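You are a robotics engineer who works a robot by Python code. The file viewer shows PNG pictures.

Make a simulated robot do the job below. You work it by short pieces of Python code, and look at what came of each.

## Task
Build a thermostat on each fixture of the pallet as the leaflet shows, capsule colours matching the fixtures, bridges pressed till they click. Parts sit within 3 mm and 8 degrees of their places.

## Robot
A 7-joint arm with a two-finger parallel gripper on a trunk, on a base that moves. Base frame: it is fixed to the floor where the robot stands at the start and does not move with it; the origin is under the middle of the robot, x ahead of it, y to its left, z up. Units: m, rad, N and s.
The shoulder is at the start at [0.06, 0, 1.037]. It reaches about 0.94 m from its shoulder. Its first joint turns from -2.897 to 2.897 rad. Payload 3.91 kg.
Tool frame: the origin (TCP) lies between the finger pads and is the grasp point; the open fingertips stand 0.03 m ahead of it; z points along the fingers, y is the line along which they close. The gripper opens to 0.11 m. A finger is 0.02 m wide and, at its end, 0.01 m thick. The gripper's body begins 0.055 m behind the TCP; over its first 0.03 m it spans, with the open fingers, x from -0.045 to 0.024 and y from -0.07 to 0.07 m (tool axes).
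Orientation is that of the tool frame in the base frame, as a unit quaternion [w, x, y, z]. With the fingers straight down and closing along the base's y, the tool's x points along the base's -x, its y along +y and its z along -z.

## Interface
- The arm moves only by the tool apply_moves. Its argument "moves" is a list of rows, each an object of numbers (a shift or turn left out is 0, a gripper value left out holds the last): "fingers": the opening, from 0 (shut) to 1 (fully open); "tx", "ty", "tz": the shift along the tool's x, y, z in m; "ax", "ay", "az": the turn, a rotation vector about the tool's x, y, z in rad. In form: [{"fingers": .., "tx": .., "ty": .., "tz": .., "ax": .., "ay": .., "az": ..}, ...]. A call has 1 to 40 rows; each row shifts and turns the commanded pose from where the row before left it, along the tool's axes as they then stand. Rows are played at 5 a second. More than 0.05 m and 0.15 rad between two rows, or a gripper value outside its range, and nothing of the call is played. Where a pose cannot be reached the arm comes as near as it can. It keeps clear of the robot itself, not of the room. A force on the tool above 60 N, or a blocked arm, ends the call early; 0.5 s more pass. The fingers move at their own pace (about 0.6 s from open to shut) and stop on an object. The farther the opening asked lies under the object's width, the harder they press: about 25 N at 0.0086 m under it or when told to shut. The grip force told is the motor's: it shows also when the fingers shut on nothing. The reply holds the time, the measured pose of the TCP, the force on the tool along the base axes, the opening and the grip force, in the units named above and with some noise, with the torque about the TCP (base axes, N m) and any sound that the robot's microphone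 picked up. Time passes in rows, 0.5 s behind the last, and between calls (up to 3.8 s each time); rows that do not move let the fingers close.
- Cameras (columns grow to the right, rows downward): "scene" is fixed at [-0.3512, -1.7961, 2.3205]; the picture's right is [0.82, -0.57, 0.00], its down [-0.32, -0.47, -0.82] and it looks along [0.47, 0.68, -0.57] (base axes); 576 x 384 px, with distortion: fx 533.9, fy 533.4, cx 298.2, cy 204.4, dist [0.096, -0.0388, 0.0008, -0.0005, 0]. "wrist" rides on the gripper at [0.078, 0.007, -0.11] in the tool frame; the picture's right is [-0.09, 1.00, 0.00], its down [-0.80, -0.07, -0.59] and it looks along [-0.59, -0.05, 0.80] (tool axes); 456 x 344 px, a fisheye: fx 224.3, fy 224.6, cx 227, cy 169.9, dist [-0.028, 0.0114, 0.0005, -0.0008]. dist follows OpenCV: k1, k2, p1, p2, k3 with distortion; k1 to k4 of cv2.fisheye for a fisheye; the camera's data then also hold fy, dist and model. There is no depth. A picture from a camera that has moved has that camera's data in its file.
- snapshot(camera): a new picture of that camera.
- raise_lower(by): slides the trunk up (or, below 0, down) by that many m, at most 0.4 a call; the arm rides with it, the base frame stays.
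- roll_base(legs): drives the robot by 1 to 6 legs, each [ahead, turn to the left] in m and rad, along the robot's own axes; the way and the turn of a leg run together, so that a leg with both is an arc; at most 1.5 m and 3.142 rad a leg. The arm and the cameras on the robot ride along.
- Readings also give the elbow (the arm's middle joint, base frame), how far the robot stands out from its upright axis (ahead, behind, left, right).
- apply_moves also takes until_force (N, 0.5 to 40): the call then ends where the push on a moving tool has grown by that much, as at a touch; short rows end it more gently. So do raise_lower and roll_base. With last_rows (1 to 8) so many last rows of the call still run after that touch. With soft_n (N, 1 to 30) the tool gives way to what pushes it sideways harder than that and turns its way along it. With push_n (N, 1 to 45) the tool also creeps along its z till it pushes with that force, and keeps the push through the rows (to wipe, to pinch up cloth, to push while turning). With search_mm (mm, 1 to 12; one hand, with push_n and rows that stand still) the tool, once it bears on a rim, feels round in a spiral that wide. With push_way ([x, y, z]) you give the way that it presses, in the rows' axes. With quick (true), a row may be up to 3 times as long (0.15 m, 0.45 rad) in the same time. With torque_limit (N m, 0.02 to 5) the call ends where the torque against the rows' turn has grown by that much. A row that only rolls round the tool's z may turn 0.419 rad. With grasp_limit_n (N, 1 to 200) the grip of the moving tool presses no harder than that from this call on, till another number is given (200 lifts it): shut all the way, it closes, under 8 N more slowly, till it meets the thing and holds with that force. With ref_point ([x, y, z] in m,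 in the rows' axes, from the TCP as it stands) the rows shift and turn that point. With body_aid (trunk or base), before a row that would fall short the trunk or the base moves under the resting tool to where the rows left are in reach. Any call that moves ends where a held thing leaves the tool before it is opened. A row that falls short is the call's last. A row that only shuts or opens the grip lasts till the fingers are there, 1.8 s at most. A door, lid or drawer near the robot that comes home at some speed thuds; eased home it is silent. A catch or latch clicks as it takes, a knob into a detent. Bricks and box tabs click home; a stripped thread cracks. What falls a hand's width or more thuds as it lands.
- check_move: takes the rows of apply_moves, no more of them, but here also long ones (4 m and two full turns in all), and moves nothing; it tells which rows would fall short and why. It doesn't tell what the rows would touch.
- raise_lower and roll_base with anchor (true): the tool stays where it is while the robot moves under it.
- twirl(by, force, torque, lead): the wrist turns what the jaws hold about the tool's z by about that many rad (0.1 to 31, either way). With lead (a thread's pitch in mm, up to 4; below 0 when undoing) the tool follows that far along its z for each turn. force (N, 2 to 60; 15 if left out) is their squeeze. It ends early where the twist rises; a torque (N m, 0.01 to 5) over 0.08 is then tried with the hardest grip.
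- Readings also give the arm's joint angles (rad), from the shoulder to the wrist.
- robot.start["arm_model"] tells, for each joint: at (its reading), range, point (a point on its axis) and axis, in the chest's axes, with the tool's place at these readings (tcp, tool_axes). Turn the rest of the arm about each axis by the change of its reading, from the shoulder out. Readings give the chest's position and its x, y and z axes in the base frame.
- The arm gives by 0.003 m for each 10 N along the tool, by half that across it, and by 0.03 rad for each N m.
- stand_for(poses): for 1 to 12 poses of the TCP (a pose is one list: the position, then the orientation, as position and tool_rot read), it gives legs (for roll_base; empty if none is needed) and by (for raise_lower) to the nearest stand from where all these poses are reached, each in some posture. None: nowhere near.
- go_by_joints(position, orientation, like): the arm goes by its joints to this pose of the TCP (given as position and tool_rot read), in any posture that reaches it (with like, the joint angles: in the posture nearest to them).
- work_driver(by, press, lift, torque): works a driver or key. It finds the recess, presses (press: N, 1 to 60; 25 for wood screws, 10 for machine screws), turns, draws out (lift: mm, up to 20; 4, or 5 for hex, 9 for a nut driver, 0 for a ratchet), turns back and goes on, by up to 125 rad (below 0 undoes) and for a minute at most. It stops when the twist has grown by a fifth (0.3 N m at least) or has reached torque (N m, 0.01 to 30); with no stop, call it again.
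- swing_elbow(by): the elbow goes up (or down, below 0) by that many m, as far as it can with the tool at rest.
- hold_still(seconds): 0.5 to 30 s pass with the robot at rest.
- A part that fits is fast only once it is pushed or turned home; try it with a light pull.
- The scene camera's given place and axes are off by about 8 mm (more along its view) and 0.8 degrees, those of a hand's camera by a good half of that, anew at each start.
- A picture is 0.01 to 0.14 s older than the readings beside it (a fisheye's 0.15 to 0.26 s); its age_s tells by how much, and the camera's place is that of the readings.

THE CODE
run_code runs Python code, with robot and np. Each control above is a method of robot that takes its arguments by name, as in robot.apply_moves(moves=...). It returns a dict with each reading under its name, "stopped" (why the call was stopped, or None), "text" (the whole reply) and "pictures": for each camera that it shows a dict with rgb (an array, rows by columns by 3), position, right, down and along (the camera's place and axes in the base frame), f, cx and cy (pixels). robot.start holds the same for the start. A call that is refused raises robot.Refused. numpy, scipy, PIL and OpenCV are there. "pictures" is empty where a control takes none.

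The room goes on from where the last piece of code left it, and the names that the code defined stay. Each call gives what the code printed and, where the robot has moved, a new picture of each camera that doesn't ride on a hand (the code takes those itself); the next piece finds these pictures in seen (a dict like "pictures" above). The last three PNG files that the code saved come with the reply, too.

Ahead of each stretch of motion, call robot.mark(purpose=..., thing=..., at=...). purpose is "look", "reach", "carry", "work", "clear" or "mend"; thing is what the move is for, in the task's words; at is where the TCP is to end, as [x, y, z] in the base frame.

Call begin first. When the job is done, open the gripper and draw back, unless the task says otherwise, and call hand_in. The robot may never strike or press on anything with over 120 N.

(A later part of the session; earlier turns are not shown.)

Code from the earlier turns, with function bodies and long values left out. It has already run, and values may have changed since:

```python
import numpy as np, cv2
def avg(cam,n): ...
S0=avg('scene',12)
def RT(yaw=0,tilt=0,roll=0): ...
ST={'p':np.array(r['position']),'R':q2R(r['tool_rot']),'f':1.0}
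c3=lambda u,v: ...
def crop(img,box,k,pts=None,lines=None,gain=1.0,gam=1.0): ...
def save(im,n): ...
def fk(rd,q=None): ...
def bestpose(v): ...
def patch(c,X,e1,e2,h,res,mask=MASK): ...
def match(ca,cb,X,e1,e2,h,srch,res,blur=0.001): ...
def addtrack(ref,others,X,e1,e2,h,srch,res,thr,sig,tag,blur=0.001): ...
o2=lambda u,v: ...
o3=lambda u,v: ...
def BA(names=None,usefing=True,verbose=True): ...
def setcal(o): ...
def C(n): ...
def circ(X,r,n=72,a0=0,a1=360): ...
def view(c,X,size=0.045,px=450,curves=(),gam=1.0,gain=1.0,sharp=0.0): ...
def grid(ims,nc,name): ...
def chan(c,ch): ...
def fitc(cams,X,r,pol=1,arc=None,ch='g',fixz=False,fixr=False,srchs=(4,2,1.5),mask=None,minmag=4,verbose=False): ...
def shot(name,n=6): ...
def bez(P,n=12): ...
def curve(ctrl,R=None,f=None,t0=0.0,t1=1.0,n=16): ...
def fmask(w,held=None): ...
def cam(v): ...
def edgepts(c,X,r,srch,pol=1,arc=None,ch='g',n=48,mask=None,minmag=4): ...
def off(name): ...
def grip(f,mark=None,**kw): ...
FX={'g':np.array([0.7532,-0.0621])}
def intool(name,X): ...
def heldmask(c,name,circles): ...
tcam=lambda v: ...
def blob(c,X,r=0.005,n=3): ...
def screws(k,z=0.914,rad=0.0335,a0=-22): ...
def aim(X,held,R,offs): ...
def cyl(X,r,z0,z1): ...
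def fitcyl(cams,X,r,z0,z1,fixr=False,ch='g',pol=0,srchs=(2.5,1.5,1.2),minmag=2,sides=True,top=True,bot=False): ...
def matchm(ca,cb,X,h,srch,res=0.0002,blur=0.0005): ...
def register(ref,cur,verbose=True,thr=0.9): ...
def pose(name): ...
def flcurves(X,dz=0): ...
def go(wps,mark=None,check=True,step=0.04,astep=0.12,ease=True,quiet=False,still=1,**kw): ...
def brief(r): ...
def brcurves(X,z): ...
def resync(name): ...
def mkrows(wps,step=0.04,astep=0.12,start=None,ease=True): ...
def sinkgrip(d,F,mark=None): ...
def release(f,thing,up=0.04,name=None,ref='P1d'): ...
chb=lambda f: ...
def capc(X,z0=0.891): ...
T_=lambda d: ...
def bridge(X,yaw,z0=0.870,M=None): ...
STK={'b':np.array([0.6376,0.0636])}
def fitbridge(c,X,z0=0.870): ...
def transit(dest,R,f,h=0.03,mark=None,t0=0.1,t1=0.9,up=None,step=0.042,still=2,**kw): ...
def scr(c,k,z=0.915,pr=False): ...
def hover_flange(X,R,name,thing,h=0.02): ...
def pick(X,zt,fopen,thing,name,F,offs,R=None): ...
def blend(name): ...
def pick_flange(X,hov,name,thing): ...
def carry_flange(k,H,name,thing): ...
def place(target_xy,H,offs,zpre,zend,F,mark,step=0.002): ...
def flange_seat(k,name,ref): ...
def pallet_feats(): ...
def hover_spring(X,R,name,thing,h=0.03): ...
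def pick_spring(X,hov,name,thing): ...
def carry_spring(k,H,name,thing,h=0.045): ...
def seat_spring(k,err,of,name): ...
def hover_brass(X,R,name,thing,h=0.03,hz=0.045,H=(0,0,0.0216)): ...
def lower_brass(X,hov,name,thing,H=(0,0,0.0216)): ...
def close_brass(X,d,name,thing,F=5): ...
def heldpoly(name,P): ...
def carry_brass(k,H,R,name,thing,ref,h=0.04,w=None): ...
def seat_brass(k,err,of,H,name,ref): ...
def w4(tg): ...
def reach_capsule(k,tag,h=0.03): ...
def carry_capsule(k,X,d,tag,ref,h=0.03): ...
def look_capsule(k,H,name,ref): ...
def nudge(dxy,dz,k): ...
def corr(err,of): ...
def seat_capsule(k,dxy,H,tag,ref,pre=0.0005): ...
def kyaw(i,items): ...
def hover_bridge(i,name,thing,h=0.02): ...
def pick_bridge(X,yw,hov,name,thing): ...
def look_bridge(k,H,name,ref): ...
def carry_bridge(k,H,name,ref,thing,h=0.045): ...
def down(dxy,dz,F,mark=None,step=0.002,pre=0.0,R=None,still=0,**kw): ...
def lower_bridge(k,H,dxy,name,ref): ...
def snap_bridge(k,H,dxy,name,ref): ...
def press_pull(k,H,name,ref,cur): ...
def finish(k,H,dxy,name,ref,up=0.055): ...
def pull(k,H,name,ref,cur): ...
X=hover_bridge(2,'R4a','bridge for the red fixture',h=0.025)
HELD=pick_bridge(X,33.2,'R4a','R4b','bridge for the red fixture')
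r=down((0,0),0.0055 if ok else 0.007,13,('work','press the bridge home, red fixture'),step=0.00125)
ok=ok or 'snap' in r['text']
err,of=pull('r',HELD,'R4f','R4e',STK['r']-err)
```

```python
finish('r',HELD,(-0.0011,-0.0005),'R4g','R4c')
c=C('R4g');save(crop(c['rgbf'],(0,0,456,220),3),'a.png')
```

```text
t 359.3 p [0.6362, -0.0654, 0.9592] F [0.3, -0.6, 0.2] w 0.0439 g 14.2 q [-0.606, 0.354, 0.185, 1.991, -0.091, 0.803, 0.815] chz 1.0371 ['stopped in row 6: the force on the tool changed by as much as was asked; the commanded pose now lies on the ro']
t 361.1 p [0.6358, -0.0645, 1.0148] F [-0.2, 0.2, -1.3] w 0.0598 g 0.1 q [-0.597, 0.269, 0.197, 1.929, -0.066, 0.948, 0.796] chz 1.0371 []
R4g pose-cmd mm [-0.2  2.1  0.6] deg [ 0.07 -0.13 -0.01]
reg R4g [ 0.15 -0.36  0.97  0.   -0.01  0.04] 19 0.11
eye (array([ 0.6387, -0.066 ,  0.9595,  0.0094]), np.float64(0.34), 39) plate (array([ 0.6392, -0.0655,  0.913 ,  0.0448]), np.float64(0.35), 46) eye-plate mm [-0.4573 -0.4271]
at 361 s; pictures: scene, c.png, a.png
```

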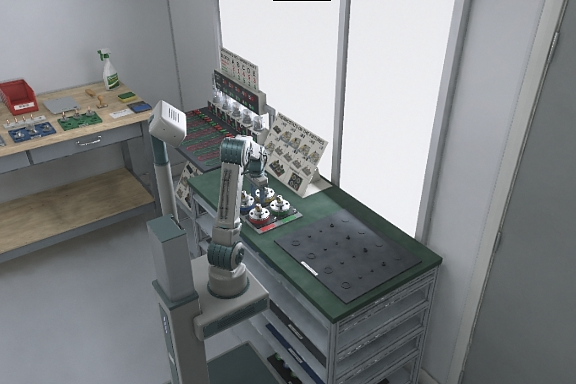

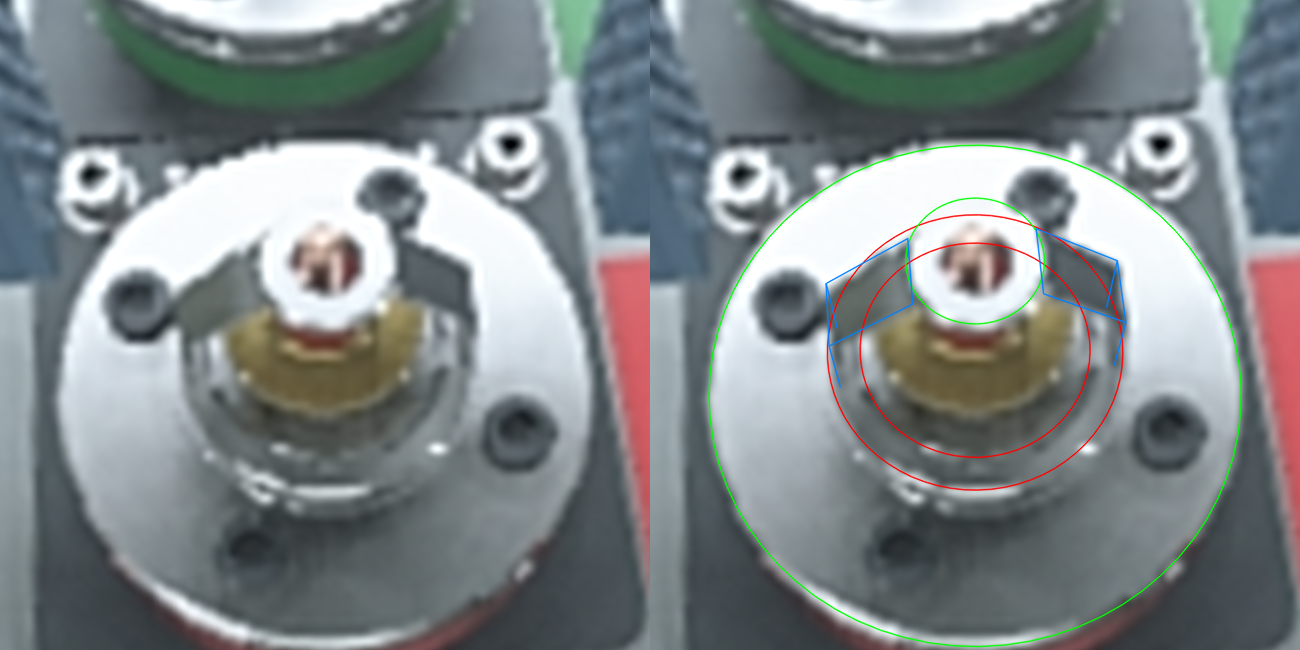

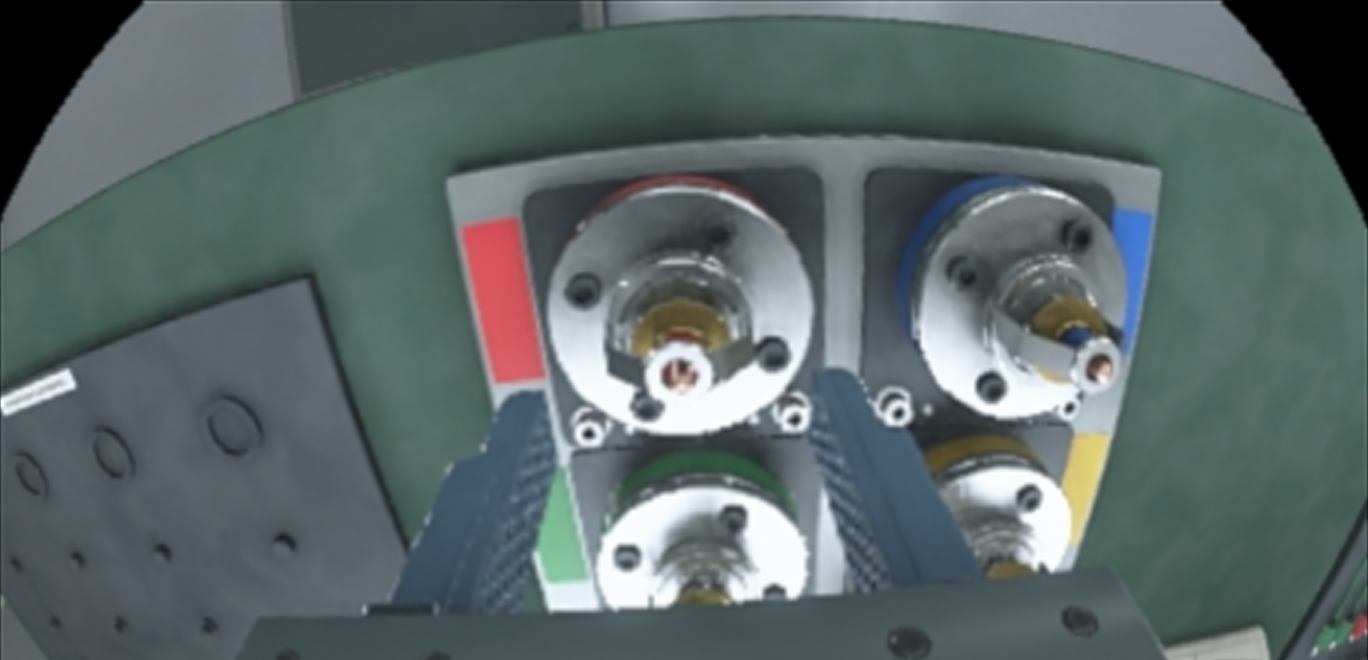

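```python
go(curve([ST['p']+[0,0,0.05],(0.62,-0.10,1.10)],RT(18,18),1.0,t0=0.2),('clear','finished thermostats on the pallet'),still=3)
c=shot('END',12);c=register('R4g','END',thr=0.85)
last=dict(b='R1g',y='R2g',g='R3g',r='R4g');ims=[];ims2=[]
for k in 'ygbr':
    cs=[C(last[k]),c]
    o=fitc(cs,(*FX[k],0.913),0.0448,fixr=True,fixz=True,pol=1,srchs=(2,1.5),arc=[(50,310)])
    to=fitc(cs,(*FX[k],0.9595),0.0094,fixr=True,pol=0,srchs=(1.5,1.2));br=fitc(cs,(*FX[k],0.939),0.0157,fixr=True,fixz=True,ch='y',srchs=(2,1.5),arc=[(-70,70)])
    print(k,'eye',to,((to[0][:2]-o[0][:2])*1000).round(1),'brass',((br[0][:2]-o[0][:2])*1000).round(1))
    ims.append(view(c,(*FX[k],0.935),0.045,500,sharp=0.7,gam=1.1));ims2.append(view(c,(*FX[k],0.935),0.045,500,sharp=0.7,gam=1.1,curves=bridge(o[0],91.4,0.924)))
grid(ims,2,'a.png');grid(ims2,2,'b.png')
SE=avg('scene',8);save(np.hstack([crop(S0['rgbf'],(180,100,450,330),2.7),crop(SE['rgbf'],(180,100,450,330),2.7)]),'c.png')
```

```text
t 363.2 p [0.6223, -0.0969, 1.1013] F [-0.1, -0.2, -1.0] w 0.1079 g 0.1 q [-0.588, -0.038, 0.209, 2.07, -0.188, 0.84, 0.588] chz 1.0371 ['mean force: [-0.03, 0.21, -0.14]']
END pose-cmd mm [1.6 2.1 0.6] deg [-0.24 -0.06 -0.16]
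reg END [ 0.74  0.57  2.23  0.01 -0.    0.12] 16 0.22
y eye (array([0.7513, 0.0652, 0.9595, 0.0094]), np.float64(0.41), 43) [0.6 0.4] brass [0.  0.6]
g eye (array([ 0.7532, -0.0626,  0.9607,  0.0094]), np.float64(0.39), 78) [-0.4 -0.3] brass [ 0.6 -0.5]
b eye (array([0.6366, 0.0628, 0.96  , 0.0094]), np.float64(0.31), 90) [0.5 0.6] brass [0.9 0.9]
r eye (array([ 0.6384, -0.0659,  0.9603,  0.0094]), np.float64(0.29), 66) [-1.3 -0.1] brass [-0.1  0.6]
at 363 s; pictures: scene, a.png, b.png, c.png
```

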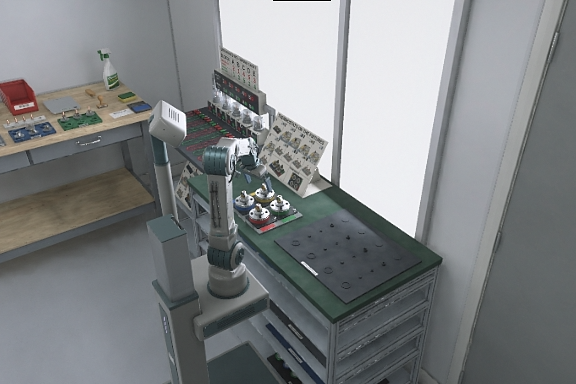

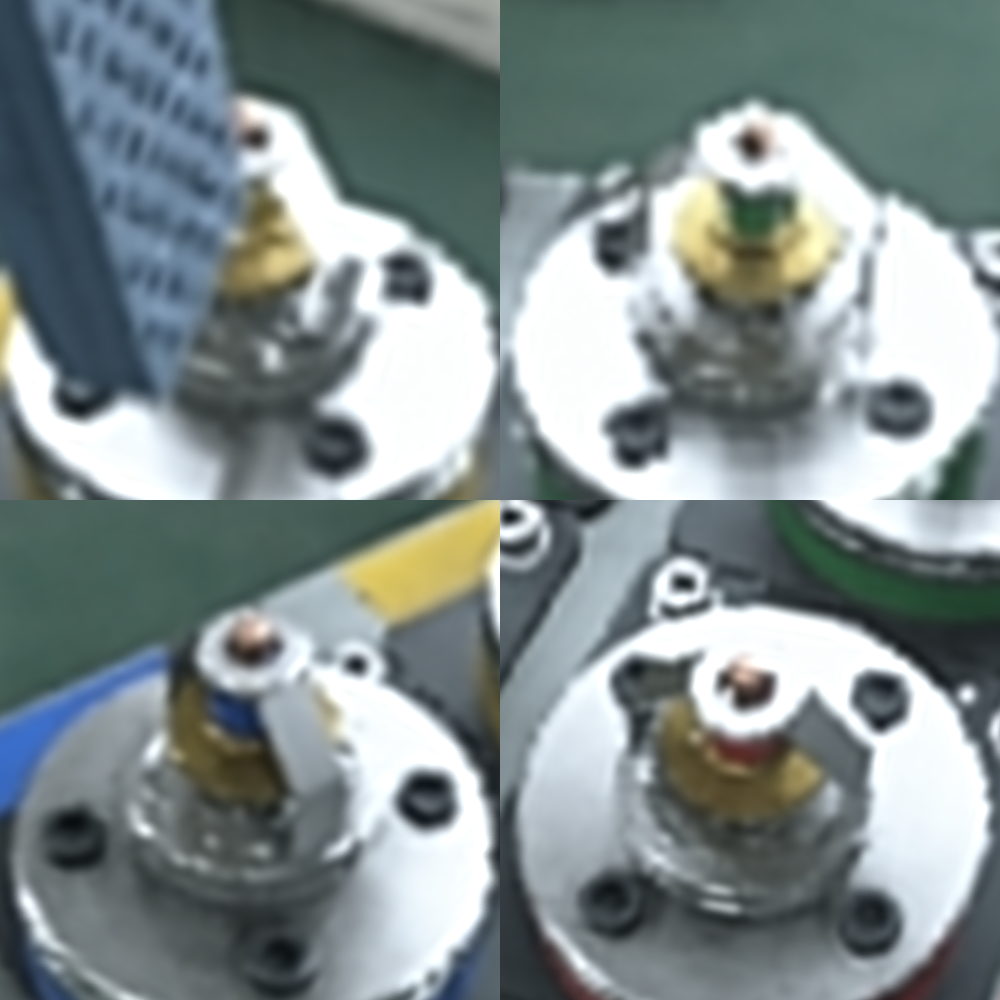

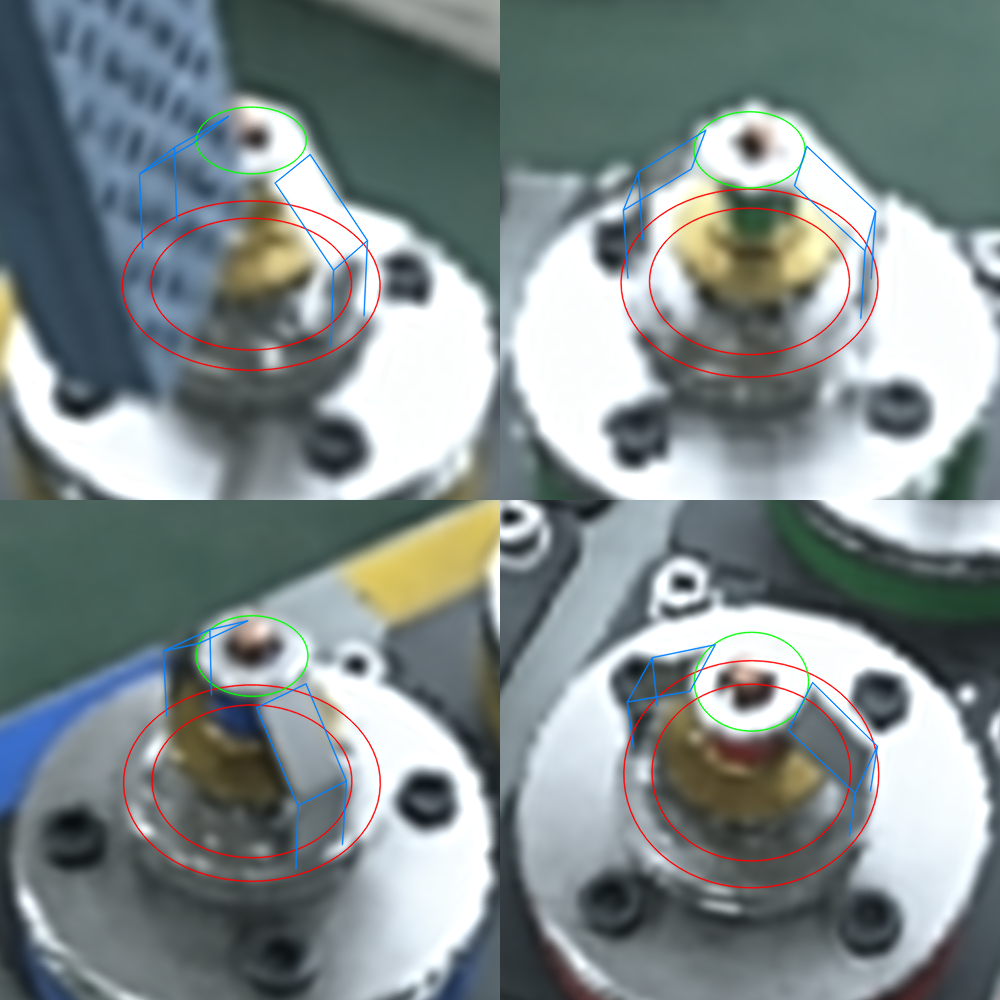

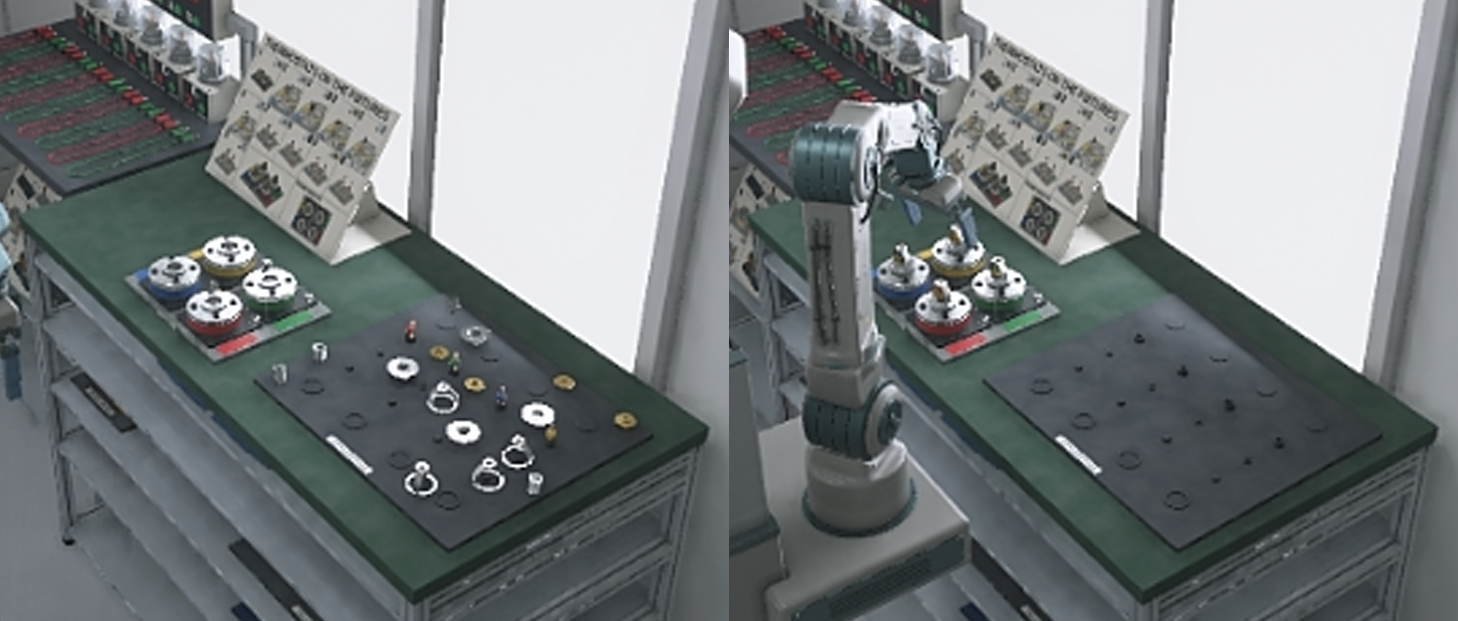

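Request:
hand_in()

```text
Handed in.
```

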